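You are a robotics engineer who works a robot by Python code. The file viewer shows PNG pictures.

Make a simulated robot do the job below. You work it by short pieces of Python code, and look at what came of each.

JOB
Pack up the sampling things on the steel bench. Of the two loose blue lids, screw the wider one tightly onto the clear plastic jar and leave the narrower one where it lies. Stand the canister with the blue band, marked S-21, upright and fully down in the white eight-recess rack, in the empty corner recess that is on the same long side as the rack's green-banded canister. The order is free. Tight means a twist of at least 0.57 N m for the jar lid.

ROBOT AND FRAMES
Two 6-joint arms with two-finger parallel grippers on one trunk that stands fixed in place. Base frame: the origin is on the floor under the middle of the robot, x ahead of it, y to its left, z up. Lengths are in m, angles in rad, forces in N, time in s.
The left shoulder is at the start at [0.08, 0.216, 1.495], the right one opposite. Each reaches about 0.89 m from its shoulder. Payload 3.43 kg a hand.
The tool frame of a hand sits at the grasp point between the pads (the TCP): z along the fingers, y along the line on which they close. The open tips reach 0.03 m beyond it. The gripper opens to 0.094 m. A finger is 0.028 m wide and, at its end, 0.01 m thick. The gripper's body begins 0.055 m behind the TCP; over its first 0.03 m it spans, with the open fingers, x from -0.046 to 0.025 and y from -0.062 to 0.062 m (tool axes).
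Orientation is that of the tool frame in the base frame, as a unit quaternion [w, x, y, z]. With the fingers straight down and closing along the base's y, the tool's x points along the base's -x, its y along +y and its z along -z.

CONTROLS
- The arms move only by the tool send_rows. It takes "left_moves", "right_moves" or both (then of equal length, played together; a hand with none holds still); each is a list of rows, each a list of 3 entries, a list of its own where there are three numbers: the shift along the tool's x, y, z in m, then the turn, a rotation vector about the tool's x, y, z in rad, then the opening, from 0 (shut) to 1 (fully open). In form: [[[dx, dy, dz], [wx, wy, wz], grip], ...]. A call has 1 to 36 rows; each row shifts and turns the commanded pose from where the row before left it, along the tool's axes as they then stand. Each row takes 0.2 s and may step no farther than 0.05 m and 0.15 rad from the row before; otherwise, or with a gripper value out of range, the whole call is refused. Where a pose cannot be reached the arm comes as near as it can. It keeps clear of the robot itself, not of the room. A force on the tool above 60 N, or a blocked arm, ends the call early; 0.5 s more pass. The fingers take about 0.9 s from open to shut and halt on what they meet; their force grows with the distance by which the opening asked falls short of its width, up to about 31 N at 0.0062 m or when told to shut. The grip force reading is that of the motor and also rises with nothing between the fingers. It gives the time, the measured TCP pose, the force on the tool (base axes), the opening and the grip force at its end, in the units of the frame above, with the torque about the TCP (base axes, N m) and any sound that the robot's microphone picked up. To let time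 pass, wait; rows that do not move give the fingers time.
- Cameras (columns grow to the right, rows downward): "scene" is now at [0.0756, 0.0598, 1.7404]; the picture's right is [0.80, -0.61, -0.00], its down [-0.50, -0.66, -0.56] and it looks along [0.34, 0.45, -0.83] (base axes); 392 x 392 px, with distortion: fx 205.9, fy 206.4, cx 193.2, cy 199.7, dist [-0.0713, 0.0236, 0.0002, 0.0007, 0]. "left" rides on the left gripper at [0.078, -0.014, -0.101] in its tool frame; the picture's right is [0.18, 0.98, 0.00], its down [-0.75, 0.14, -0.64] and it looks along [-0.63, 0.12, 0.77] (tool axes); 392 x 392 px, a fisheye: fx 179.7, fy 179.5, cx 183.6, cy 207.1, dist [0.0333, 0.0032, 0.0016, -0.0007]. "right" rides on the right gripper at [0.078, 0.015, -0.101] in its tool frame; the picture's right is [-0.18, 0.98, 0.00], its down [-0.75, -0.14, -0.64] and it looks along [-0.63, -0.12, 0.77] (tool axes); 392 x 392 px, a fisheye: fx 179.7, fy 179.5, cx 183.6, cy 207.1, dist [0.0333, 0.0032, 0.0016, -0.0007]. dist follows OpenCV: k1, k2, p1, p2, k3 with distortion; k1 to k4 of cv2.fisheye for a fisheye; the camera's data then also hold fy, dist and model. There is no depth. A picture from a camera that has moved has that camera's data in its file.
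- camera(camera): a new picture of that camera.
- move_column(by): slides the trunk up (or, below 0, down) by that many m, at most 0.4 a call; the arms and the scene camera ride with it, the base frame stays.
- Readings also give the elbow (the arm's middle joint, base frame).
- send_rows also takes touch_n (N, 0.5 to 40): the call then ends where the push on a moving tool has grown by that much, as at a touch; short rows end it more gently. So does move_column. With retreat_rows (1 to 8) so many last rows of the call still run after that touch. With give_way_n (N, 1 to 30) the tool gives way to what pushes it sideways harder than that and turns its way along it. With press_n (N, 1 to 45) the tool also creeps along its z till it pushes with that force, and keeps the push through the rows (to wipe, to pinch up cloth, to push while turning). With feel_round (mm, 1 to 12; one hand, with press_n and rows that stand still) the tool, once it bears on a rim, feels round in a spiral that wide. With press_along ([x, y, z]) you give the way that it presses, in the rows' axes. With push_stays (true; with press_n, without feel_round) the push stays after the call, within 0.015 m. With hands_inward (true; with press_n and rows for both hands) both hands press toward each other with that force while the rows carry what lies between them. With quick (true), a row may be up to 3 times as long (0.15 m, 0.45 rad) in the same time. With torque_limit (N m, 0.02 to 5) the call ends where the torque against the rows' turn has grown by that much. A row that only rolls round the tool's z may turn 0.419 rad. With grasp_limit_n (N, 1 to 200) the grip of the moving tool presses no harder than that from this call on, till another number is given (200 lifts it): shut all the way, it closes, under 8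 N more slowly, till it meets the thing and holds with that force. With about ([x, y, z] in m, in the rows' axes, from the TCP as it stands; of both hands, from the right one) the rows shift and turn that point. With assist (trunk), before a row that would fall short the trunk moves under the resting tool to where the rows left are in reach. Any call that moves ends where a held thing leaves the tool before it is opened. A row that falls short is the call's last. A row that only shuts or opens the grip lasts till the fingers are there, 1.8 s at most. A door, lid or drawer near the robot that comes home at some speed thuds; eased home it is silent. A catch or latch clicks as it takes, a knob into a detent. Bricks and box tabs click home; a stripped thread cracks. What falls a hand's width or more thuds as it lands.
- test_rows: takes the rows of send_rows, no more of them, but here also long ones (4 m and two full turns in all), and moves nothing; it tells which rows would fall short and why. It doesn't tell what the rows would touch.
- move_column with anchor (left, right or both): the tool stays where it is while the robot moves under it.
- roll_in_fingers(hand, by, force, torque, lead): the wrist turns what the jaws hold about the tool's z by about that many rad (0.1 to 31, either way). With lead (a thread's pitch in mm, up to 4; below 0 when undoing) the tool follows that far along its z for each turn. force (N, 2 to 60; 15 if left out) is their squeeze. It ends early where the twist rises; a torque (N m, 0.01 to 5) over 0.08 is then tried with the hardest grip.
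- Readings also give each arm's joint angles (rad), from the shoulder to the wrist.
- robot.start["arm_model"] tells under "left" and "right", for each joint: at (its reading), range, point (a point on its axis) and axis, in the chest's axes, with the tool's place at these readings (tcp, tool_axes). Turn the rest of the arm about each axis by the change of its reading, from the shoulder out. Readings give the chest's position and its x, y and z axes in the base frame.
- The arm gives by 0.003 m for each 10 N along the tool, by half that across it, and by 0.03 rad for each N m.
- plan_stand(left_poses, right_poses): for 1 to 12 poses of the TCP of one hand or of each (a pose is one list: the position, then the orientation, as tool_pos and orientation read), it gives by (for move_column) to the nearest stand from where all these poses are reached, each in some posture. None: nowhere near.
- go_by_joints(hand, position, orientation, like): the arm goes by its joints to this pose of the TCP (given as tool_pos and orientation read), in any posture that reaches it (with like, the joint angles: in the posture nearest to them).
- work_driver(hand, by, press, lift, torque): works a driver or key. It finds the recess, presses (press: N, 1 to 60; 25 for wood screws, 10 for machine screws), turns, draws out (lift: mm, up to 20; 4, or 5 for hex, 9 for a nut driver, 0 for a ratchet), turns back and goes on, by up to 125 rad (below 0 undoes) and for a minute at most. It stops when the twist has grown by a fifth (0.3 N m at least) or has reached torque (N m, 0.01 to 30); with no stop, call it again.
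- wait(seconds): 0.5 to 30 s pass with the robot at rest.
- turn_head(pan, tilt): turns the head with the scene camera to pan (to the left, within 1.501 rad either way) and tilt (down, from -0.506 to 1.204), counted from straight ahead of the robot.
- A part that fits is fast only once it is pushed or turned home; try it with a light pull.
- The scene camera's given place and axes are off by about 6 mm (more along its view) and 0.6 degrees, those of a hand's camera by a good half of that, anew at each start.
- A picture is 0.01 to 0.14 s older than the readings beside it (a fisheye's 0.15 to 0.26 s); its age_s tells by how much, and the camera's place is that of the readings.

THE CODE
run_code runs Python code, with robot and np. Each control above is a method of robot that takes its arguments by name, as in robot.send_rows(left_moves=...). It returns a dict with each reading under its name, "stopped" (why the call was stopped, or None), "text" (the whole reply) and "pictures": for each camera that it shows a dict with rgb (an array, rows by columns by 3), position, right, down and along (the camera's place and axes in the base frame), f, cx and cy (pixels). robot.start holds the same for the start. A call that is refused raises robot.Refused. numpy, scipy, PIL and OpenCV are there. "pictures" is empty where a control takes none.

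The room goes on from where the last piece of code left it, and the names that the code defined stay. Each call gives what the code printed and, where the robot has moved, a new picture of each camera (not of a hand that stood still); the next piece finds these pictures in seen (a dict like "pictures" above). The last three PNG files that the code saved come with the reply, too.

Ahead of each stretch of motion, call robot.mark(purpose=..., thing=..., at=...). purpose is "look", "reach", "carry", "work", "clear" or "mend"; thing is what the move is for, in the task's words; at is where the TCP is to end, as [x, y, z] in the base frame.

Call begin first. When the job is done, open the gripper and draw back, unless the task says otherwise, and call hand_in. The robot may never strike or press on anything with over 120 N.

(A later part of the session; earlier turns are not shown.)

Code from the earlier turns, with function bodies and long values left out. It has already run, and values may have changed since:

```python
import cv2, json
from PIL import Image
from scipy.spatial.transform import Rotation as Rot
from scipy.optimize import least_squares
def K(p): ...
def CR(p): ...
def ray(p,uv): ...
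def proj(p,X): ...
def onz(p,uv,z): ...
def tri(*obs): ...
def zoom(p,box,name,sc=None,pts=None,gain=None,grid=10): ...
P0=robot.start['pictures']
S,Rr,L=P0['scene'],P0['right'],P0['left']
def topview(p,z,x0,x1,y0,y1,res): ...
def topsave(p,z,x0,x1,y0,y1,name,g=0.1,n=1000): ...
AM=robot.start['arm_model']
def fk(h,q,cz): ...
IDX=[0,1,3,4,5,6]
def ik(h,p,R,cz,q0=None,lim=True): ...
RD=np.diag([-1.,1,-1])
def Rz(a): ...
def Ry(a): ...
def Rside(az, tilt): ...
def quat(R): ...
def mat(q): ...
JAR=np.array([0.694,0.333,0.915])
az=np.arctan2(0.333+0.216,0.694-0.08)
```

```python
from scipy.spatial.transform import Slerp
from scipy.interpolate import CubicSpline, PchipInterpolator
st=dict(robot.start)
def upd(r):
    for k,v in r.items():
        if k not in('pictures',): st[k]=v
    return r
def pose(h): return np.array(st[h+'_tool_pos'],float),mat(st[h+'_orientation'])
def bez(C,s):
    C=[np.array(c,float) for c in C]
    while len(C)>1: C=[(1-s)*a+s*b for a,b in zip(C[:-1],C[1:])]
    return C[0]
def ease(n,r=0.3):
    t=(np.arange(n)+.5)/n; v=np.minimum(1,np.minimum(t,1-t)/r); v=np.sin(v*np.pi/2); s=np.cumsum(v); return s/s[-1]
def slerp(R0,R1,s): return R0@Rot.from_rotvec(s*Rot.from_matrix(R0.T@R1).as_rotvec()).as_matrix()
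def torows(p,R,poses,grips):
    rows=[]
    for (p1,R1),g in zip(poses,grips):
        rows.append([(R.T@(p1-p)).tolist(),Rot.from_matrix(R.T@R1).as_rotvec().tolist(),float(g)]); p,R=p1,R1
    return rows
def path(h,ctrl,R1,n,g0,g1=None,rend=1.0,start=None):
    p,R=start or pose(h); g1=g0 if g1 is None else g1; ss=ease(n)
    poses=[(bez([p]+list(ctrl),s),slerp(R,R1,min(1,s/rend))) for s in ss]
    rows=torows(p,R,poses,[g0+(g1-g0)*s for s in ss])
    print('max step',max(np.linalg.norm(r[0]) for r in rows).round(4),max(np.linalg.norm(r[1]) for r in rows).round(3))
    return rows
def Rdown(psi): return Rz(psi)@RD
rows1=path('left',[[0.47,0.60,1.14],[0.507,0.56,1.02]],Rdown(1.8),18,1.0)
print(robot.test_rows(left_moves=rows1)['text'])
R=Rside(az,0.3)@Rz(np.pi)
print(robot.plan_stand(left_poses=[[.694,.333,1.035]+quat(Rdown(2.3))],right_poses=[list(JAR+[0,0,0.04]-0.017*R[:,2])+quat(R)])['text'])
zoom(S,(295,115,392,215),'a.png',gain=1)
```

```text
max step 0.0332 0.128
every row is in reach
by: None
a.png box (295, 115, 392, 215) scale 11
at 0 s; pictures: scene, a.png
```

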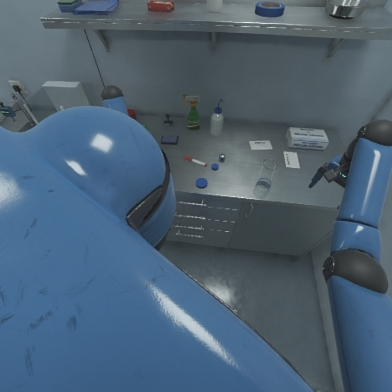

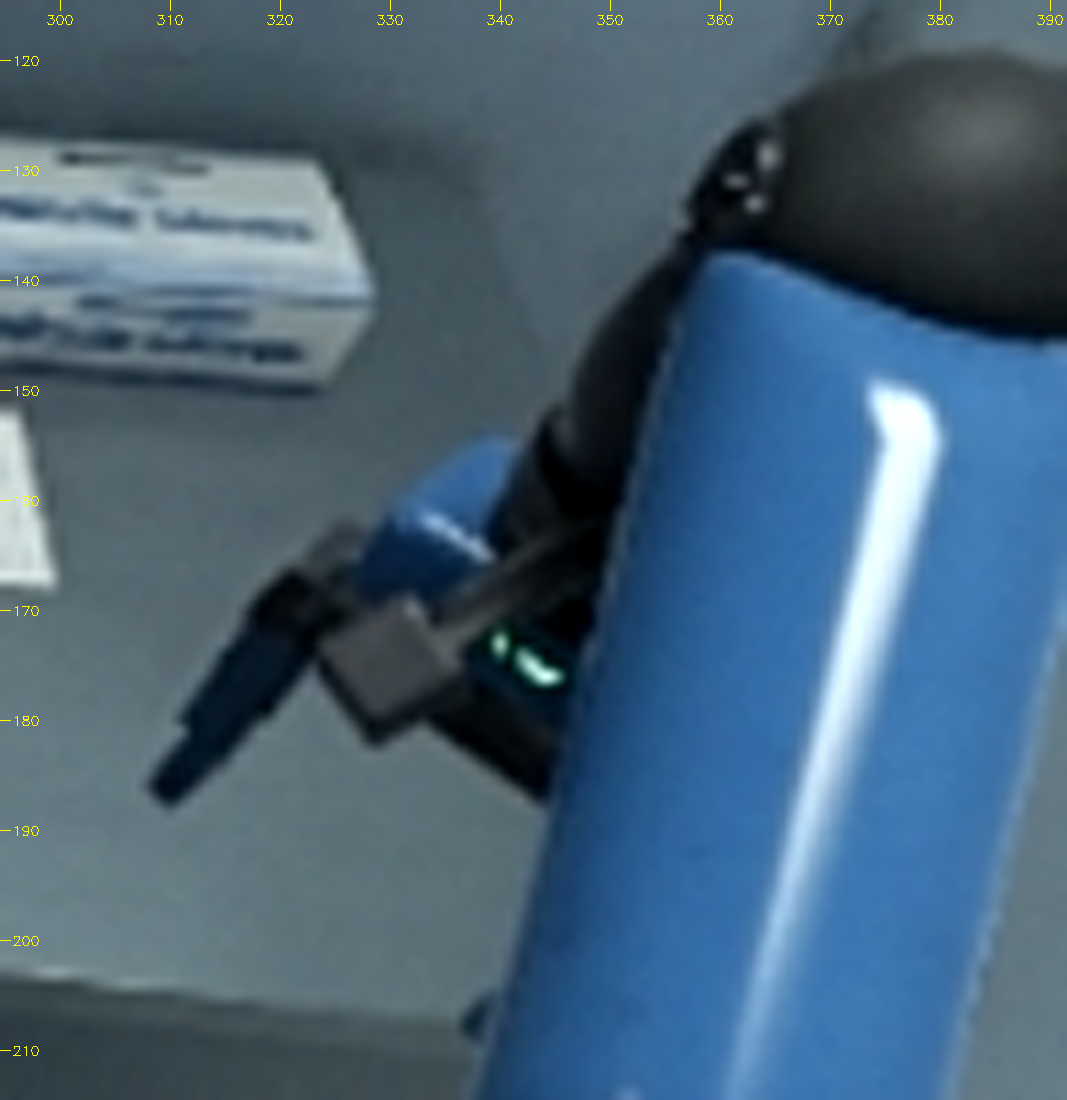

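```python
def Rr_(a,t): return Rside(a,t)@Rz(np.pi)
for z in[1.0,1.02,1.03,1.04,1.06]:
    print('left',z,robot.plan_stand(left_poses=[[.694,.333,z]+quat(Rdown(2.3))])['text'])
for t in[0.15,0.3,0.4,0.5]:
  for zg,b in[(0.04,0.0),(0.04,0.017),(0.05,0.017)]:
    R=Rr_(az,t); rp=[list(map(float,JAR+[0,0,zg]-b*R[:,2]))+quat(R)]
    print('right',t,zg,b,robot.plan_stand(right_poses=rp)['text'],'| both',robot.plan_stand(right_poses=rp,left_poses=[[.694,.333,1.025]+quat(Rdown(2.3))])['text'])
```

```text
left 1.0 by: -0.2
left 1.02 by: -0.2
left 1.03 by: -0.1
left 1.04 by: -0.1
left 1.06 by: -0.1
right 0.15 0.04 0.0 by: -0.5 | both by: None
right 0.15 0.04 0.017 by: -0.5 | both by: None
right 0.15 0.05 0.017 by: -0.5 | both by: None
right 0.3 0.04 0.0 by: -0.4 | both by: None
right 0.3 0.04 0.017 by: -0.4 | both by: None
right 0.3 0.05 0.017 by: -0.4 | both by: None
right 0.4 0.04 0.0 by: -0.4 | both by: None
right 0.4 0.04 0.017 by: -0.4 | both by: None
right 0.4 0.05 0.017 by: -0.4 | both by: None
right 0.5 0.04 0.0 by: -0.4 | both by: None
right 0.5 0.04 0.017 by: -0.4 | both by: None
right 0.5 0.05 0.017 by: -0.4 | both by: None
at 0 s; pictures: scene
```

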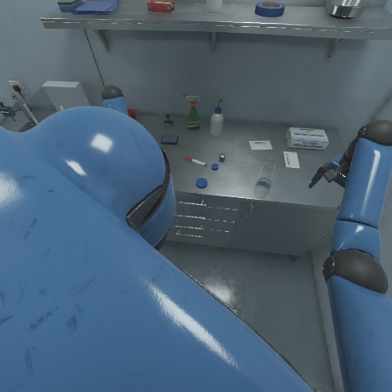

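```python
def tst(h,ps):
    p,R=pose(h); rows=torows(p,R,ps,[1]*len(ps))
    return robot.test_rows(**{h+'_moves':rows})['text']
for cz in[1.32,1.30,1.26,1.2]:
  for t in[0.2,0.3,0.45]:
    R=Rr_(az,t); p=JAR+[0,0,0.04+1.4954-cz]-0.017*R[:,2]
    q,e=ik('right',p,R,1.4954,[-.7,.9,0,.4,0,0,0])
    print(cz,t,q.round(2),round(e,4),tst('right',[(p-0.08*R[:,2],R),(p,R)]))
```

```text
1.32 0.2 [-0.73  0.98  0.    0.22  0.    0.17 -0.  ] 0.0012 every row is in reach
1.32 0.3 [-0.73  0.92  0.    0.42 -0.01 -0.07  0.01] 0.0 every row is in reach
1.32 0.45 [-0.73  0.95  0.    0.47 -0.   -0.3   0.  ] 0.0 every row is in reach
1.3 0.2 [-0.73  0.87  0.    0.52 -0.02 -0.02  0.02] 0.0 every row is in reach
1.3 0.3 [-0.73  0.86  0.    0.6  -0.   -0.19  0.  ] 0.0 every row is in reach
1.3 0.45 [-0.73  0.91  0.    0.61 -0.   -0.4   0.  ] 0.0 every row is in reach
1.26 0.2 [-0.73  0.81  0.    0.76 -0.   -0.2   0.  ] 0.0 every row is in reach
1.26 0.3 [-0.73  0.83  0.    0.79 -0.   -0.35  0.  ] 0.0 every row is in reach
1.26 0.45 [-0.73  0.89  0.    0.78 -0.   -0.55  0.  ] 0.0 every row is in reach
1.2 0.2 [-0.73  0.81  0.    0.96 -0.   -0.39  0.  ] 0.0 every row is in reach
1.2 0.3 [-0.73  0.84  0.    0.97 -0.   -0.53  0.  ] 0.0 every row is in reach
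1.2 0.45 [-0.73  0.9   0.    0.93 -0.   -0.72  0.  ] 0.0 every row is in reach
at 0 s; pictures: scene
```

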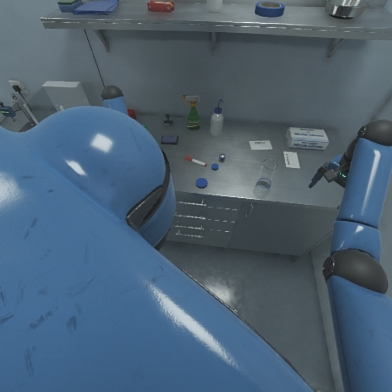

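```python
for cz in[1.33,1.315,1.30,1.28]:
  d=1.4954-cz
  for z in[1.025,1.05]:
    print(cz,z,tst('left',[(np.array([.507,.56,1.05]),Rdown(1.8)),(np.array([.694,.333,1.15]),Rdown(2.9)),(np.array([.694,.333,z+d]),Rdown(2.9))]))
for cz in[1.33,1.34,1.36]:
    R=Rr_(az,.3); p=JAR+[0,0,0.04+1.4954-cz]-0.017*R[:,2]
    print('right',cz,tst('right',[(p-0.08*R[:,2],R),(p,R)]))
d=1.4954-1.315; R=Rr_(az,.3); p=JAR+[0,0,0.04+d]-0.017*R[:,2]
lp=[(np.array([.507,.56,1.05]),Rdown(1.8)),(np.array([.64,.5,1.04+d]),Rdown(2.9))]+[(np.array([.694,.333,1.027+d]),Rdown(a)) for a in np.arange(2.9,-2.8,-.4)]
rp=[(p-0.08*R[:,2],R)]+[(p,R)]*(len(lp)-1)
print(robot.test_rows(left_moves=torows(*pose('left'),lp,[.66]*len(lp)),right_moves=torows(*pose('right'),rp,[.7]*len(lp)))['text'])
```

```text
1.33 1.025 every row is in reach
1.33 1.05 every row is in reach
1.315 1.025 every row is in reach
1.315 1.05 left hand would fall short: row 3 (row 3: joint 5 at its end (1 is at the shoulder); short by 0.01 m and 0.0 rad; no clear posture reaches the last pose from here; it does with the tool turned by [0.262, -0.07, 0.0] rad about the base axes; with assist the robot looks for a place from which the rows are in reach)
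1.3 1.025 every row is in reach
1.3 1.05 left hand would fall short: row 3 (row 3: joint 5 at its end (1 is at the shoulder); short by 0.024 m and 0.0 rad; no clear posture reaches the last pose from here; it does with the tool turned by [0.262, -0.07, 0.0] rad about the base axes; with assist the robot looks for a place from which the rows are in reach)
1.28 1.025 left hand would fall short: row 3 (row 3: joint 5 at its end (1 is at the shoulder); short by 0.02 m and 0.0 rad; no clear posture reaches the last pose from here; it does with the tool turned by [0.262, -0.07, 0.0] rad about the base axes; with assist the robot looks for a place from which the rows are in reach)
1.28 1.05 left hand would fall short: row 3 (row 3: joint 5 at its end (1 is at the shoulder); short by 0.045 m and 0.0 rad; the last pose is in reach with the trunk moved by -0.3 m; with assist the robot looks for a place from which the rows are in reach)
right 1.33 every row is in reach
right 1.34 right hand would fall short: row 2 (row 2: the arm is stretched; short by 0.005 m and 0.0 rad; the last pose is in reach with the trunk moved by -0.15 m; with assist the robot looks for a place from which the rows are in reach)
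right 1.36 right hand would fall short: row 2 (row 2: the arm is stretched; short by 0.015 m and 0.0 rad; the last pose is in reach with the trunk moved by -0.05 m; with assist the robot looks for a place from which the rows are in reach)
every row is in reach
at 0 s; pictures: scene
```

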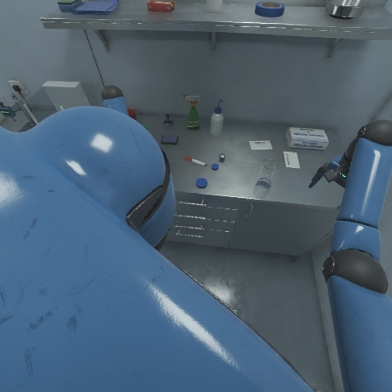

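```python
robot.mark(purpose='reach',thing='the wider blue lid',at=[0.507,0.56,0.95])
r=upd(robot.send_rows(left_moves=rows1)); print(r['text'])
def avg(c,n=4):
    ps=[robot.camera(camera=c)['pictures'][c] for _ in range(n)]
    p=dict(ps[-1]); p['rgb']=np.mean([q['rgb'].astype(np.float32) for q in ps],0); return p
L1=avg('left'); S1=avg('scene'); R1=avg('right'); T1=pose('left')
zoom(L1,(0,0,392,392),'a.png',sc=3,grid=20)
```

```text
clock: 4.1
left_tool_pos: [0.506, 0.5592, 1.0193]
left_orientation: [-0.002, 0.783, -0.622, -0.001]
left_wrist_force: [0.2, 0.5, 0.2]
left_torque: [-0.01, -0.02, 0.03]
left_width: 0.0939
left_grasp_force: 0.0
left_joint angles: [0.679, 0.574, 0.0, 1.159, -0.002, -1.731, 1.119]
left_elbow: [0.2575, 0.3593, 1.2111]
right_tool_pos: [0.6342, 0.0992, 1.2449]
right_orientation: [0.0, 0.0, 1.0, 0.001]
right_wrist_force: [-0.5, 0.7, -0.9]
right_torque: [0.01, -0.04, 0.01]
right_width: 0.0939
right_grasp_force: 0.0
right_joint angles: [-0.517, 1.058, 0.0, 0.949, 0.0, -2.007, 0.517]
right_elbow: [0.3728, -0.0537, 1.3491]
left joints allow a turn about the tool's z of: [4.014, -1.745]
trunk travel left (down, up): [-0.826, 0.014]
chest position: [0.0004, -0.0002, 1.4954]
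chest axes: [[1.0, 0.0, -0.0002], [0.0, 1.0, -0.0002], [0.0002, 0.0002, 1.0]]
head pan, tilt: [0.92, 0.974]
a.png box (0, 0, 392, 392) scale 3
at 4 s; pictures: scene, left, a.png
```

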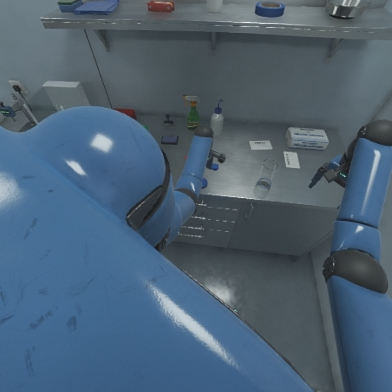

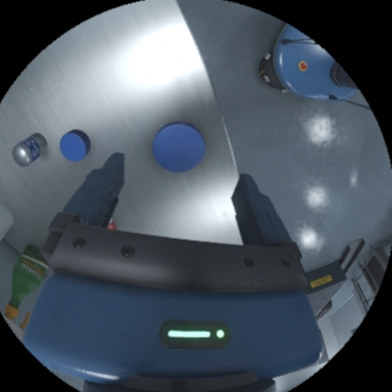

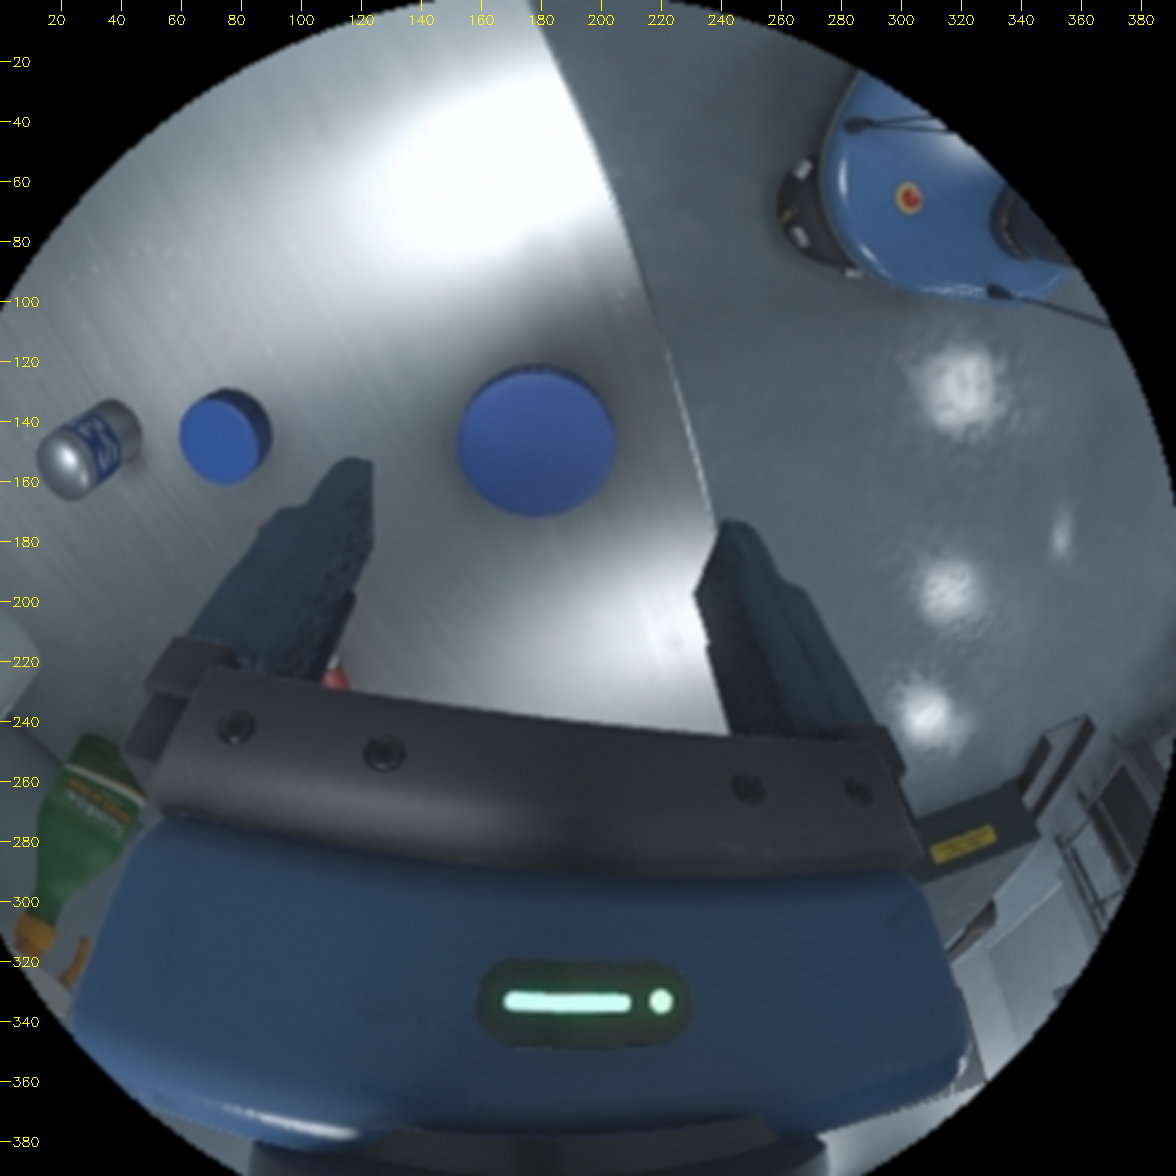

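```python
zoom(L1,(5,115,135,195),'a.png')
zoom(L1,(140,110,270,220),'b.png')
zoom(L1,(40,200,320,300),'c.png',gain=1)
print({k:v for k,v in L1.items() if k!='rgb'})
for p,T in((L,(np.array(robot.start['left_tool_pos']),mat(robot.start['left_orientation']))),(L1,T1)):
    print(T[1].T@(p['position']-T[0])); print((T[1].T@CR(p)).T)
print(tri((S,(201.3,182)),(L1,(178.3,147.6))))
print(tri((S,(214.6,165.8)),(Rr,(359.3,107.6)),(L1,(72.5,146.5))))
print(tri((S,(222,155.7)),(Rr,(364.5,131)),(L1,(20,153))))
```

```text
a.png box (5, 115, 135, 195) scale 8
b.png box (140, 110, 270, 220) scale 8
c.png box (40, 200, 320, 300) scale 3
{'position': array([0.5385, 0.4889, 1.1211]), 'right': array([-0.9164, -0.4003, -0.0023]), 'down': array([-0.3074,  0.7003,  0.6443]), 'along': array([-0.2563,  0.5911, -0.7648]), 'f': 179.7, 'cx': 183.6, 'cy': 207.1, 'fy': 179.5, 'dist': array([ 0.0333,  0.0032,  0.0016, -0.0007]), 'model': 'fisheye', 'age_s': 0.2}
[ 0.0778 -0.0122 -0.1019]
[[ 0.1841  0.9829  0.0012]
 [-0.753   0.1418 -0.6425]
 [-0.6317  0.1174  0.7663]]
[ 0.0754 -0.0159 -0.1021]
[[ 0.1826  0.9832 -0.0003]
 [-0.7543  0.1399 -0.6415]
 [-0.6307  0.1174  0.7671]]
(array([0.5129, 0.5643, 0.92  ]), [0.0013, 0.0013])
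(array([0.6309, 0.5977, 0.9372]), [0.0021, 0.002, 0.0035])
(array([0.6909, 0.6096, 0.9654]), [0.0026, 0.0025, 0.003])
at 4 s; pictures: a.png, b.png, c.png
```

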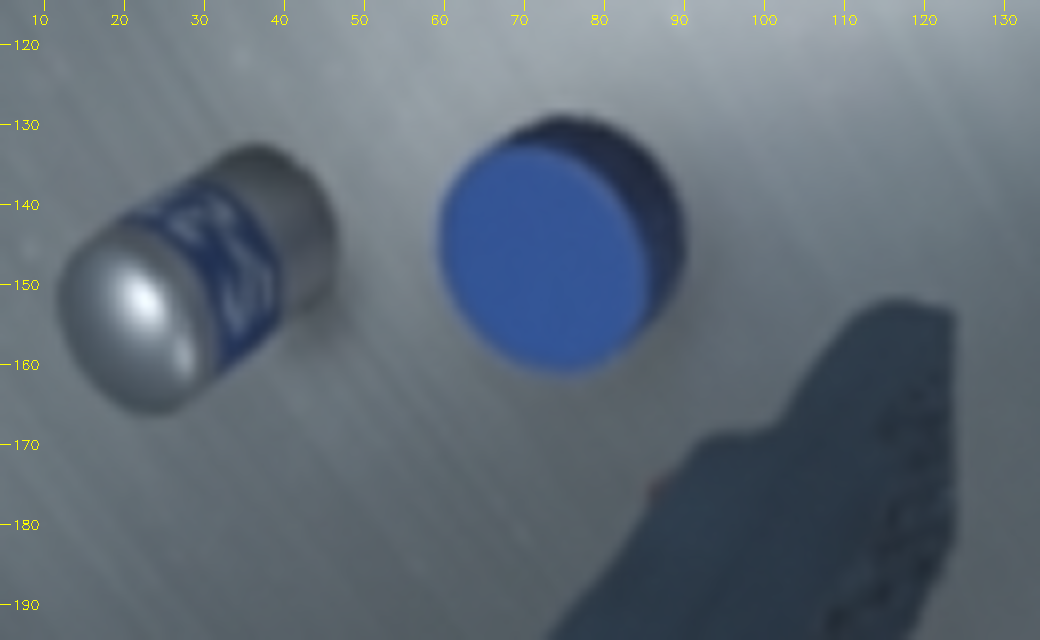

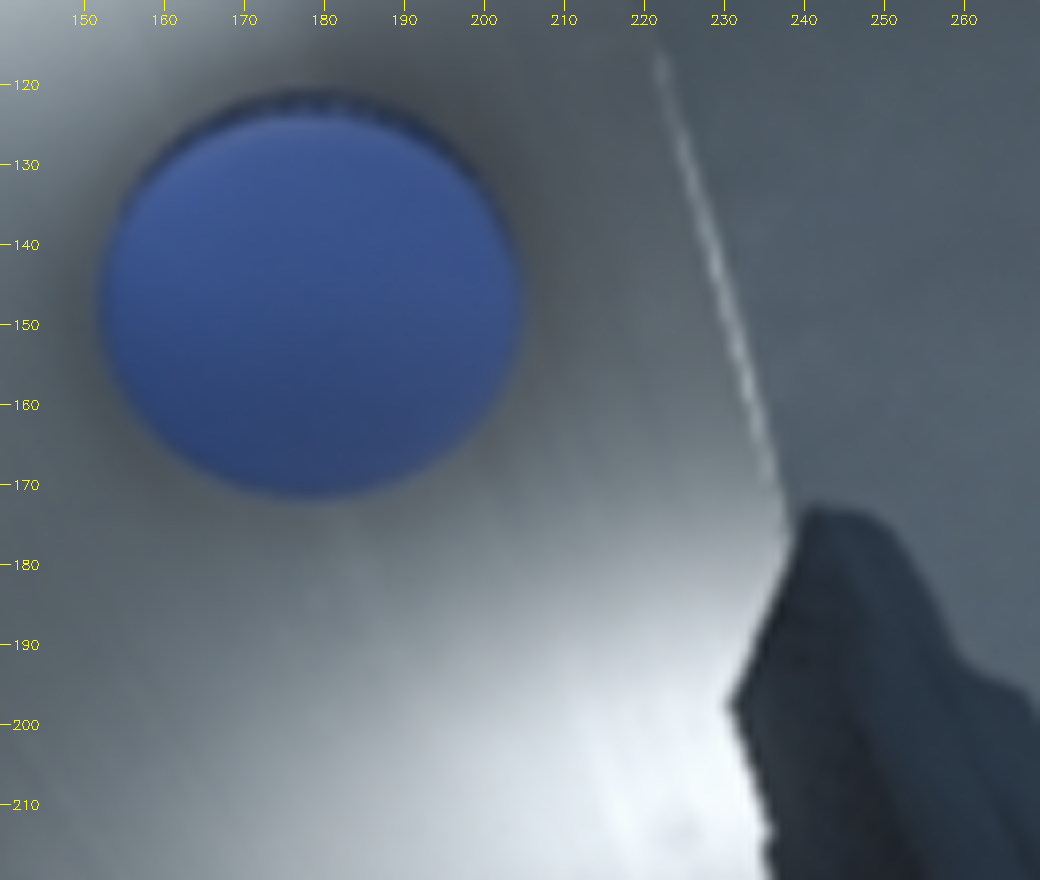

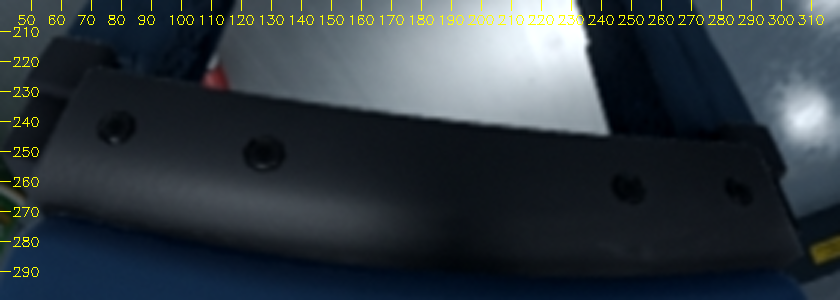

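```python
def camT(p,pos,R): 
    q=dict(p); q['position']=np.array(pos); q['right'],q['down'],q['along']=R[:,0],R[:,1],R[:,2]; return q
ML0=(np.array([0.078,-0.014,-0.101]),Rot.from_matrix(np.stack([RD.T@CR(L),T1[1].T@CR(L1)])).mean().as_matrix())
cl=camT(L,*ML0)
for uv in[(123.7,153.5),(123.9,182),(240.3,172.7),(230.8,197.7)]: print(onz(cl,uv,0.03))
def darkc(p,uv,r=7):
    g=p['rgb'].mean(2); u,v=uv
    for _ in range(4):
        Y,X=np.mgrid[int(v)-r-3:int(v)+r+4,int(u)-r-3:int(u)+r+4]; d=np.hypot(X-u,Y-v); G=g[Y,X]
        m=(d>r)&(d<r+2.5); A=np.stack([X,Y,X*0+1],-1).astype(float); bg=A@np.linalg.lstsq(A[m],G[m],rcond=None)[0]
        w=np.clip((bg-G)/bg-0.1,0,0.2)*(d<=r); u,v=(w*X).sum()/w.sum(),(w*Y).sum()/w.sum()
    return u,v
scr=[darkc(L1,uv,r) for uv,r in[((78.3,242),7),((127.5,250.5),8),((249,262.3),7),((285.6,263.3),6)]]; print(np.array(scr))
for uv in scr:
    o,d=ray(cl,uv); print(o+d*(0.02-o[0])/d[0])
rr=robot.camera(camera='left'); print(rr['text'],rr.keys())
print(fk('left',st['left_joint angles'],1.4954)[:2])
zoom(L1,(85,140,145,230),'a.png',gain=1); zoom(L1,(215,160,275,250),'b.png',gain=1)
```

```text
[ 0.0164 -0.0513  0.03  ]
[-0.0111 -0.051   0.03  ]
[0.0165 0.0464 0.03  ]
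[-0.0106  0.0471  0.03  ]
[[ 78.8582 242.2472]
 [127.5447 250.9595]
 [248.6246 262.6266]
 [285.5094 263.2854]]
[ 0.02   -0.0455 -0.0616]
[ 0.02   -0.025  -0.0615]
[ 0.02    0.0251 -0.0614]
[ 0.02    0.0458 -0.0612]
taken dict_keys(['stopped', 'text', 'taken', 'pictures'])
(array([0.5061, 0.5595, 1.0201]), array([[ 0.2255, -0.9742,  0.0007],
       [-0.9742, -0.2255,  0.003 ],
       [-0.0028, -0.0013, -1.    ]]))
a.png box (85, 140, 145, 230) scale 12
b.png box (215, 160, 275, 250) scale 12
at 4 s; pictures: a.png, b.png
```

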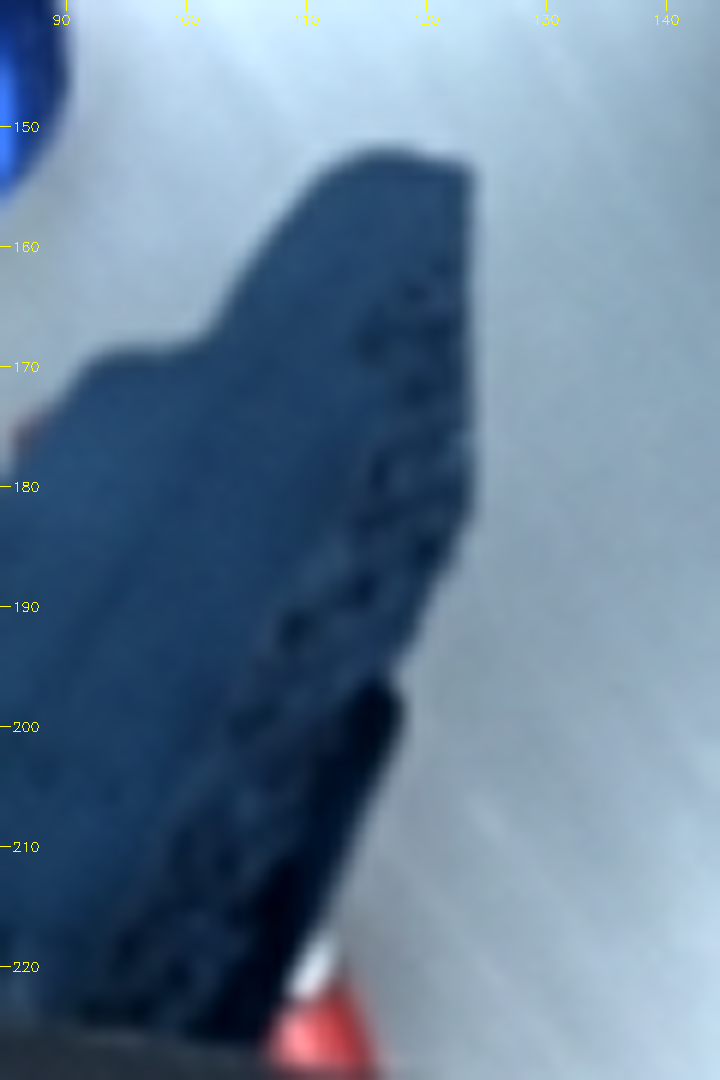

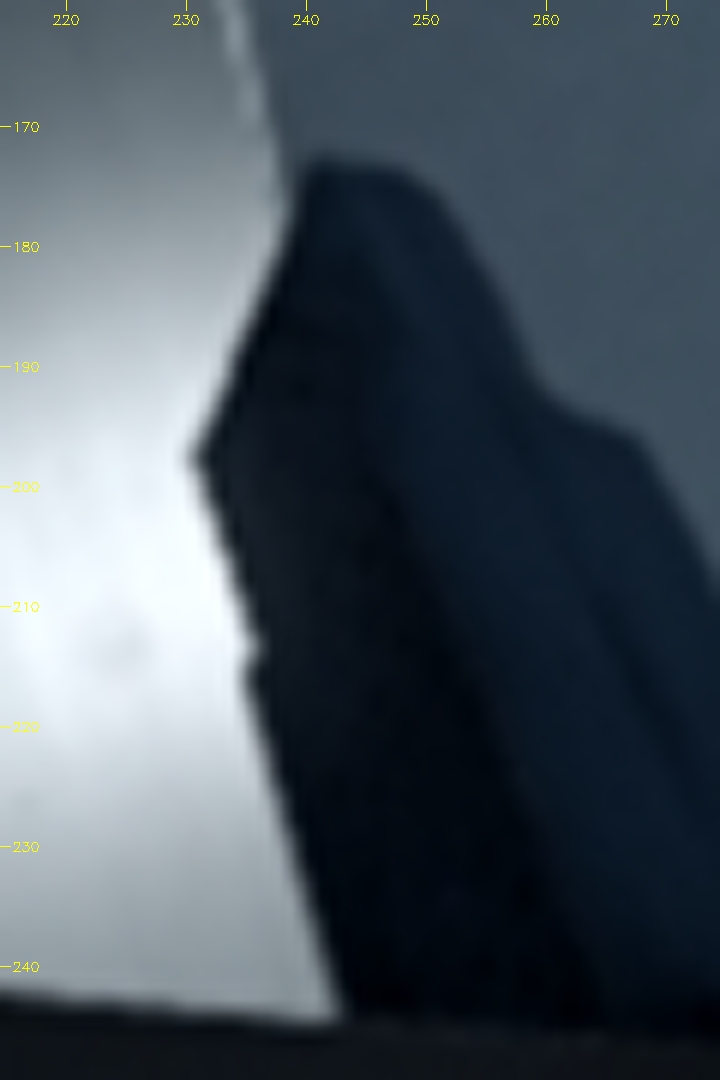

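```python
from scipy.ndimage import map_coordinates, gaussian_filter1d
def blue(p): 
    a=p['rgb'].astype(np.float32); return a[...,2]-0.5*(a[...,0]+a[...,1])
def radial_edges(g,c,r0,r1,n=48,angs=None,sign=-1):
    out=[]
    for a in (np.linspace(0,2*np.pi,n,endpoint=False) if angs is None else angs):
        rs=np.arange(r0,r1,.1); v=map_coordinates(g,[c[1]+rs*np.sin(a),c[0]+rs*np.cos(a)],order=3,mode='nearest')
        d=sign*gaussian_filter1d(v,6,order=1); i=np.argmax(d); out.append((c[0]+rs[i]*np.cos(a),c[1]+rs[i]*np.sin(a)))
    return np.array(out)
def circ(p,E,z):
    X=np.array([onz(p,e,z)[:2] for e in E])
    r=least_squares(lambda c:np.hypot(*(X-c[:2]).T)-c[2],np.r_[X.mean(0),.03],loss='soft_l1',f_scale=3e-4)
    return r.x,float(np.std(r.fun).round(5))
def world(p,T,M): return camT(p,T[0]+T[1]@M[0],T[1]@M[1])
E_big1=radial_edges(blue(L1),(178.3,147.6),18,32); E_sm1=radial_edges(blue(L1),(72.5,146.5),8,19)
ML1=(np.array([0.072,-0.0113,-0.0955]),ML0[1])
for nm,c in(('given',L1),('nom',world(L1,T1,ML0)),('fit',world(L1,T1,ML1))):
    for z in(0.92,0.925,0.93,0.935):
        print(nm,z,circ(c,E_big1,z),circ(c,E_sm1,z))
E_bigS=radial_edges(blue(S),(201.3,182),2,9); E_smS=radial_edges(blue(S),(214.6,165.8),1,6); E_smR=radial_edges(blue(R1),(359.3,107.6),2,10)
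for z in(0.92,0.925,0.93,0.935): print('S',z,circ(S,E_bigS,z),circ(S,E_smS,z),'R',circ(R1,E_smR,z))
```

```text
given 0.92 (array([0.5128, 0.5646, 0.0312]), 0.00013) (array([0.6444, 0.6096, 0.0203]), 0.00021)
given 0.925 (array([0.5135, 0.5627, 0.0305]), 0.00012) (array([0.6418, 0.6066, 0.0198]), 0.0002)
given 0.93 (array([0.5141, 0.5609, 0.0297]), 0.00012) (array([0.6392, 0.6036, 0.0193]), 0.0002)
given 0.935 (array([0.5148, 0.559 , 0.0289]), 0.00012) (array([0.6365, 0.6006, 0.0188]), 0.00019)
nom 0.92 (array([0.5117, 0.5614, 0.0311]), 0.00012) (array([0.6426, 0.6064, 0.0203]), 0.0002)
nom 0.925 (array([0.5123, 0.5596, 0.0303]), 0.00012) (array([0.64  , 0.6034, 0.0197]), 0.0002)
nom 0.93 (array([0.513 , 0.5577, 0.0295]), 0.00012) (array([0.6374, 0.6004, 0.0192]), 0.00019)
nom 0.935 (array([0.5136, 0.5558, 0.0287]), 0.00012) (array([0.6347, 0.5973, 0.0187]), 0.00019)
fit 0.92 (array([0.5084, 0.5646, 0.0302]), 0.00012) (array([0.6358, 0.6083, 0.0197]), 0.0002)
fit 0.925 (array([0.5091, 0.5628, 0.0294]), 0.00012) (array([0.6331, 0.6053, 0.0192]), 0.00019)
fit 0.93 (array([0.5097, 0.5609, 0.0287]), 0.00012) (array([0.6305, 0.6023, 0.0187]), 0.00019)
fit 0.935 (array([0.5103, 0.559 , 0.0279]), 0.00011) (array([0.6278, 0.5993, 0.0182]), 0.00018)
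S 0.92 (array([0.5123, 0.5663, 0.0297]), 0.00057) (array([0.6403, 0.61  , 0.0197]), 0.00081) R (array([0.6328, 0.6165, 0.0206]), 0.00051)
S 0.925 (array([0.5096, 0.5632, 0.0295]), 0.00057) (array([0.6369, 0.6067, 0.0195]), 0.00081) R (array([0.6319, 0.6107, 0.0203]), 0.0005)
S 0.93 (array([0.507 , 0.5601, 0.0294]), 0.00056) (array([0.6335, 0.6033, 0.0194]), 0.0008) R (array([0.631 , 0.6048, 0.0201]), 0.0005)
S 0.935 (array([0.5043, 0.557 , 0.0292]), 0.00056) (array([0.63  , 0.6   , 0.0193]), 0.0008) R (array([0.6301, 0.5989, 0.0198]), 0.00049)
at 4 s; pictures: none, as the robot has not moved
```

```python
def short(r,hs=('left','right')):
    print('stopped:',r['stopped'])
    skip=('elbow','trunk travel','chest axes','head pan')
    for ln in r['text'].split('\n'):
        if any(s in ln for s in skip): continue
        if ln.startswith('left') and 'left' not in hs or ln.startswith('right') and 'right' not in hs: continue
        print(ln)
robot.mark(purpose='reach',thing='the wider blue lid',at=[0.509,0.561,0.947])
rows=path('left',[[0.5093,0.5613,0.968]],Rdown(1.8),5,1.0,0.78)
r=upd(robot.send_rows(left_moves=rows)); short(r,['left'])
L2=avg('left'); T2=pose('left'); W2=st['left_width']
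print(T2[1].T@(L2['position']-T2[0]))
zoom(L2,(110,115,250,220),'a.png')
```

```text
max step 0.0129 0.001
stopped: None
clock: 5.6
left_tool_pos: [0.5097, 0.5606, 0.9692]
left_orientation: [0.0, 0.782, -0.623, -0.002]
left_wrist_force: [-0.2, 0.1, -0.1]
left_torque: [0.01, 0.02, 0.03]
left_width: 0.0729
left_grasp_force: 0.0
left_joint angles: [0.677, 0.595, 0.0, 0.967, -0.002, -1.564, 1.121]
left joints allow a turn about the tool's z of: [4.014, -1.745]
chest position: [0.0006, -0.0002, 1.4954]
[ 0.076  -0.0152 -0.103 ]
a.png box (110, 115, 250, 220) scale 7
at 6 s; pictures: scene, left, a.png
```

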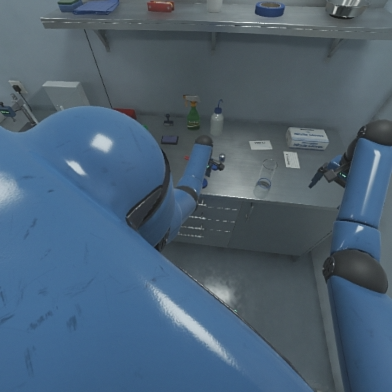

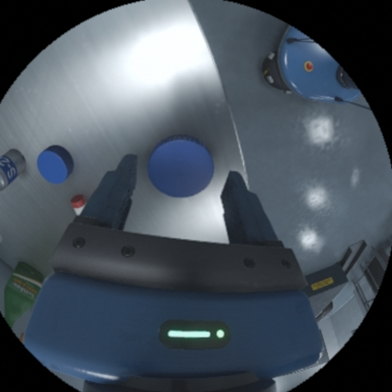

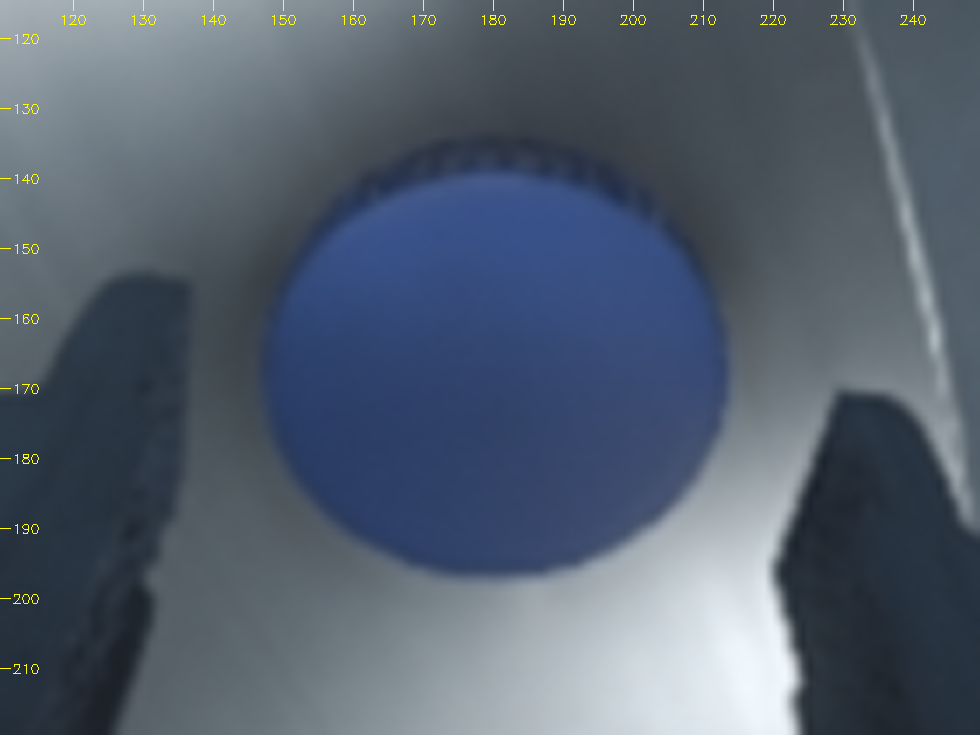

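```python
E_big2=radial_edges(blue(L2),(180.5,168),24,38); E_sm2=radial_edges(blue(L2),(52,166),9,22)
for uv in[(137,155),(136,182),(229.2,170.2),(220,196)]: print(onz(cl,uv,0.03))
for nm,a,b in(('given',L1,L2),('nom',world(L1,T1,ML0),world(L2,T2,ML0)),('fit',world(L1,T1,ML1),world(L2,T2,ML1))):
    for z in(0.92,0.925,0.93,0.935):
        print(nm,z,circ(a,E_big1,z)[0],circ(b,E_big2,z)[0],'|',circ(a,E_sm1,z)[0],circ(b,E_sm2,z)[0])
print(L1['position'],L2['position'],T1[0],T2[0],fk('left',st['left_joint angles'],1.4954)[0])
def line_edge(p,a,b,n=8,w=3):
    g=np.log(p['rgb'].mean(2)+5); a=np.array(a,float);b=np.array(b,float); t=(b-a)/np.linalg.norm(b-a); nn=np.array([-t[1],t[0]]); out=[]
    g=p['rgb'].mean(2)
    for s in np.linspace(0,1,n):
        c=a+(b-a)*s; rs=np.arange(-w,w,.05); v=map_coordinates(g,[c[1]+rs*nn[1],c[0]+rs*nn[0]],order=3)
        out.append(c+nn*rs[np.argmax(abs(gaussian_filter1d(v,10,order=1,mode='nearest')))])
    return np.array(out)
for p,segs in((L1,[((123.7,157),(123.9,178)),((237.5,180),(232,195))]),(L2,[((137,158),(136,179)),((228,174),(221,193))])):
    print([np.mean([onz(cl,e,0.03)[1] for e in line_edge(p,*s_)]).round(5) for s_ in segs])
```

```text
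[ 0.0165 -0.0402  0.03  ]
[-0.0094 -0.04    0.03  ]
[0.0166 0.0361 0.03  ]
[-0.0107  0.0364  0.03  ]
given 0.92 [0.5128 0.5646 0.0312] [0.5117 0.5661 0.0317] | [0.6444 0.6096 0.0203] [0.6466 0.6122 0.0209]
given 0.925 [0.5135 0.5627 0.0305] [0.5127 0.5636 0.0307] | [0.6418 0.6066 0.0198] [0.6431 0.6082 0.0202]
given 0.93 [0.5141 0.5609 0.0297] [0.5137 0.5611 0.0297] | [0.6392 0.6036 0.0193] [0.6397 0.6042 0.0195]
given 0.935 [0.5148 0.559  0.0289] [0.5147 0.5585 0.0286] | [0.6365 0.6006 0.0188] [0.6362 0.6001 0.0188]
nom 0.92 [0.5117 0.5614 0.0311] [0.5115 0.5633 0.0314] | [0.6426 0.6064 0.0203] [0.6448 0.6092 0.0207]
nom 0.925 [0.5123 0.5596 0.0303] [0.5125 0.5607 0.0303] | [0.64   0.6034 0.0197] [0.6414 0.6051 0.02  ]
nom 0.93 [0.513  0.5577 0.0295] [0.5135 0.5582 0.0293] | [0.6374 0.6004 0.0192] [0.6379 0.6011 0.0193]
nom 0.935 [0.5136 0.5558 0.0287] [0.5144 0.5557 0.0282] | [0.6347 0.5973 0.0187] [0.6344 0.597  0.0186]
fit 0.92 [0.5084 0.5646 0.0302] [0.5086 0.5658 0.0302] | [0.6358 0.6083 0.0197] [0.637  0.61   0.0199]
fit 0.925 [0.5091 0.5628 0.0294] [0.5096 0.5632 0.0292] | [0.6331 0.6053 0.0192] [0.6336 0.6059 0.0192]
fit 0.93 [0.5097 0.5609 0.0287] [0.5105 0.5607 0.0281] | [0.6305 0.6023 0.0187] [0.6301 0.6019 0.0186]
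fit 0.935 [0.5103 0.559  0.0279] [0.5115 0.5582 0.0271] | [0.6278 0.5993 0.0182] [0.6267 0.5978 0.0179]
[0.5385 0.4889 1.1211] [0.5418 0.4897 1.0719] [0.506  0.5592 1.0193] [0.5097 0.5606 0.9692] [0.5091 0.5605 0.9704]
[np.float64(-0.05102), np.float64(0.04688)]
[np.float64(-0.04023), np.float64(0.03622)]
at 6 s; pictures: none, as the robot has not moved
```

```python
rows=path('left',[[0.5103,0.5615,0.946]],Rdown(1.8),5,0.78)
r=upd(robot.send_rows(left_moves=rows,touch_n=4)); short(r,['left'])
if r['stopped'] is None:
    r=upd(robot.send_rows(left_moves=[[[0,0,0],[0,0,0],0.0]])); short(r,['left'])
L3=avg('left'); T3=pose('left')
zoom(L3,(110,125,250,230),'a.png')
```

```text
max step 0.0058 0.001
stopped: None
clock: 7.0
left_tool_pos: [0.5108, 0.5609, 0.9461]
left_orientation: [0.001, 0.785, -0.619, 0.003]
left_wrist_force: [-0.9, 0.2, 0.8]
left_torque: [0.01, 0.06, -0.01]
left_width: 0.0729
left_grasp_force: 0.0
left_joint angles: [0.679, 0.621, 0.0, 0.843, 0.007, -1.466, 1.126]
left joints allow a turn about the tool's z of: [4.014, -1.745]
chest position: [0.0006, -0.0003, 1.4954]
stopped: None
clock: 8.2
left_tool_pos: [0.5108, 0.5612, 0.9452]
left_orientation: [0.001, 0.785, -0.619, 0.003]
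left_wrist_force: [-0.4, 1.2, 0.8]
left_mean force: [-0.05, 0.12, 0.06]
left_torque: [0.02, -0.02, -0.02]
left_width: 0.0598
left_grasp_force: 31.1
left_joint angles: [0.677, 0.62, 0.0, 0.843, 0.005, -1.464, 1.127]
left joints allow a turn about the tool's z of: [4.014, -1.745]
chest position: [0.0005, -0.0003, 1.4954]
a.png box (110, 125, 250, 230) scale 7
at 8 s; pictures: scene, left, a.png
```

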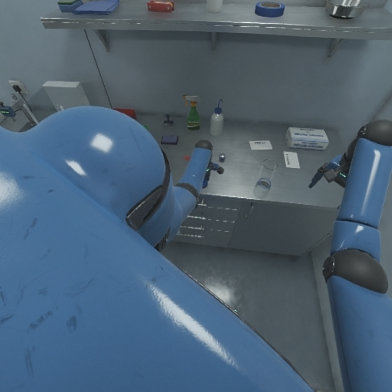

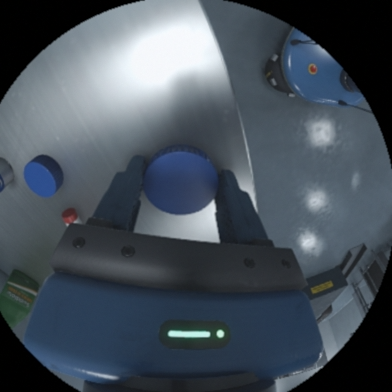

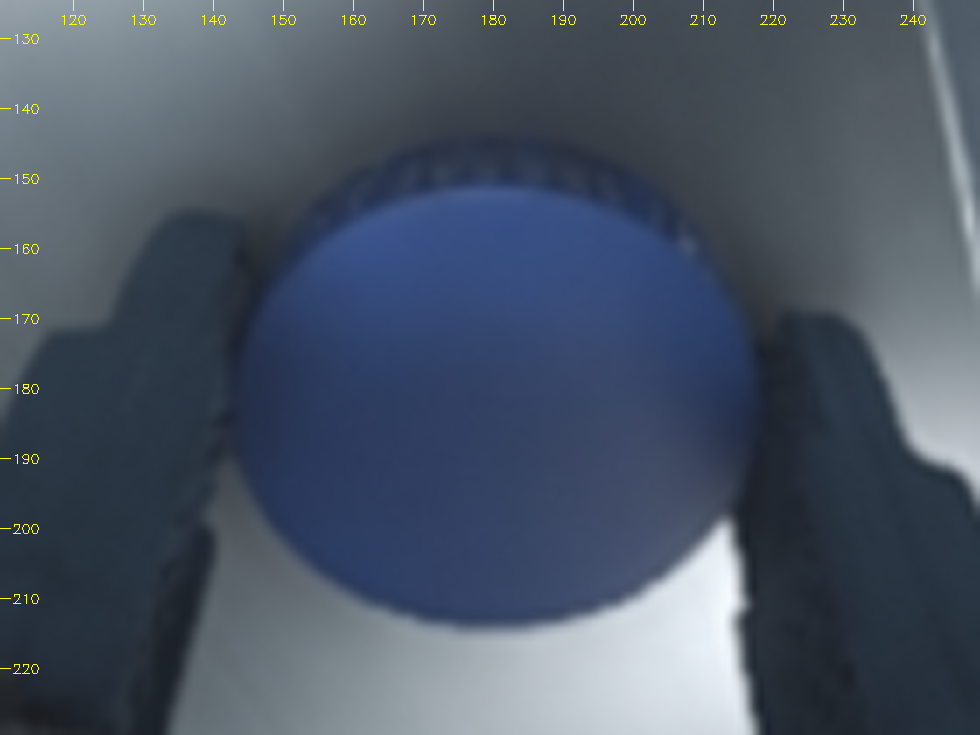

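```python
angs=np.r_[np.linspace(-2.5,-0.6,20),np.linspace(0.6,2.8,24)]
E_big3=radial_edges(blue(L3),(180.5,182.5),26,42,angs=angs)
ML2=((ML0[0]+ML1[0])/2+np.array([-0.0015,0.001,0]),ML0[1])
for nm,M in(('nom',ML0),('mid',ML2),('fit',ML1)):
    c=camT(L,*M); print(nm,M[0],[ (z,circ(c,E_big3,z)) for z in(0.014,0.017,0.02)])
DZ=0.18; TILT=0.33
RG=Rr_(az,TILT); pre=JAR+[0,0,0.04]-0.11*RG[:,2]
rl=path('left',[[0.511,0.561,1.03],[0.60,0.50,1.05],[0.681,0.432,1.048]],Rdown(2.95),16,0.0)
rr_=path('right',[pre+[0,0,DZ]],RG,16,1.0)
print(robot.test_rows(left_moves=rl,right_moves=rr_)['text'])
print(ik('left',np.array([0.681,0.432,1.048]),Rdown(2.95),1.3154,[.3,1,0,1,0,-2,2.6],lim=False))
print(ik('right',pre,RG,1.3154,[-.7,.9,0,.9,0,-.5,0]))
```

```text
nom [ 0.078 -0.014 -0.101] [(0.014, (array([ 0.0033, -0.003 ,  0.029 ]), 0.00022)), (0.017, (array([ 0.0014, -0.0027,  0.0297]), 0.00022)), (0.02, (array([-0.0006, -0.0024,  0.0305]), 0.00023))]
mid [ 0.0735 -0.0117 -0.0983] [(0.014, (array([ 0.0006, -0.0009,  0.0283]), 0.00021)), (0.017, (array([-0.0013, -0.0006,  0.029 ]), 0.00022)), (0.02, (array([-0.0033, -0.0003,  0.0298]), 0.00022))]
fit [ 0.072  -0.0113 -0.0955] [(0.014, (array([ 0.0009, -0.0008,  0.0276]), 0.00021)), (0.017, (array([-0.001 , -0.0005,  0.0283]), 0.00021)), (0.02, (array([-0.003 , -0.0003,  0.0291]), 0.00022))]
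max step 0.0242 0.091
max step 0.0145 0.113
every row is in reach
(array([ 0.3464,  1.0433,  0.    ,  0.9251,  0.0001, -1.9688,  2.6037]), np.float64(9.995164965158e-14))
(array([-0.73  ,  0.5075,  0.    ,  1.309 , -0.0008, -0.5761,  0.0007]), np.float64(1.4971900515351154e-14))
at 8 s; pictures: scene
```

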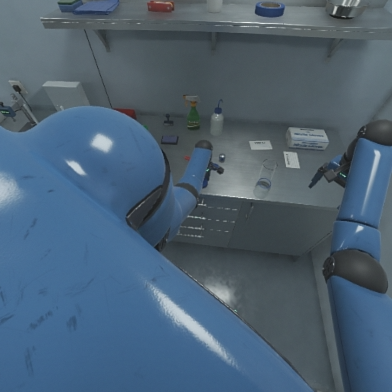

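```python
rl=path('left',[[0.511,0.561,1.03],[0.60,0.50,1.055],[0.676,0.432,1.052]],Rdown(2.95),16,0.0)
robot.mark(purpose='carry',thing='the wider blue lid, to the clear plastic jar',at=[0.676,0.432,1.052])
r=upd(robot.send_rows(left_moves=rl,right_moves=rr_)); short(r)
L4=avg('left'); T4=pose('left'); R4=avg('right'); TR4=pose('right'); S4=avg('scene')
zoom(L4,(0,0,392,260),'a.png',sc=3,grid=20); zoom(R4,(0,0,392,260),'b.png',sc=3,grid=20)
```

```text
max step 0.0237 0.091
stopped: None
clock: 11.8
left_tool_pos: [0.6761, 0.4324, 1.0531]
left_orientation: [0.0, 0.995, -0.097, 0.0]
left_wrist_force: [-0.2, 0.2, 0.0]
left_torque: [0.0, -0.01, -0.01]
left_width: 0.0598
left_grasp_force: 31.0
left_joint angles: [0.349, 0.979, 0.0, 0.503, 0.0, -1.484, 2.595]
right_tool_pos: [0.6187, 0.2642, 1.1701]
right_orientation: [0.541, -0.292, 0.762, 0.205]
right_wrist_force: [0.0, 0.2, -0.1]
right_torque: [0.01, 0.01, -0.01]
right_width: 0.0939
right_grasp_force: 0.1
right_joint angles: [-0.728, 0.51, 0.0, 1.309, 0.003, -0.581, -0.007]
left joints allow a turn about the tool's z of: [5.585, -0.349]
right joints allow a turn about the tool's z of: [2.967, -2.967]
chest position: [0.0006, -0.0002, 1.4954]
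a.png box (0, 0, 392, 260) scale 3
b.png box (0, 0, 392, 260) scale 3
at 12 s; pictures: scene, right, left, a.png, b.png
```

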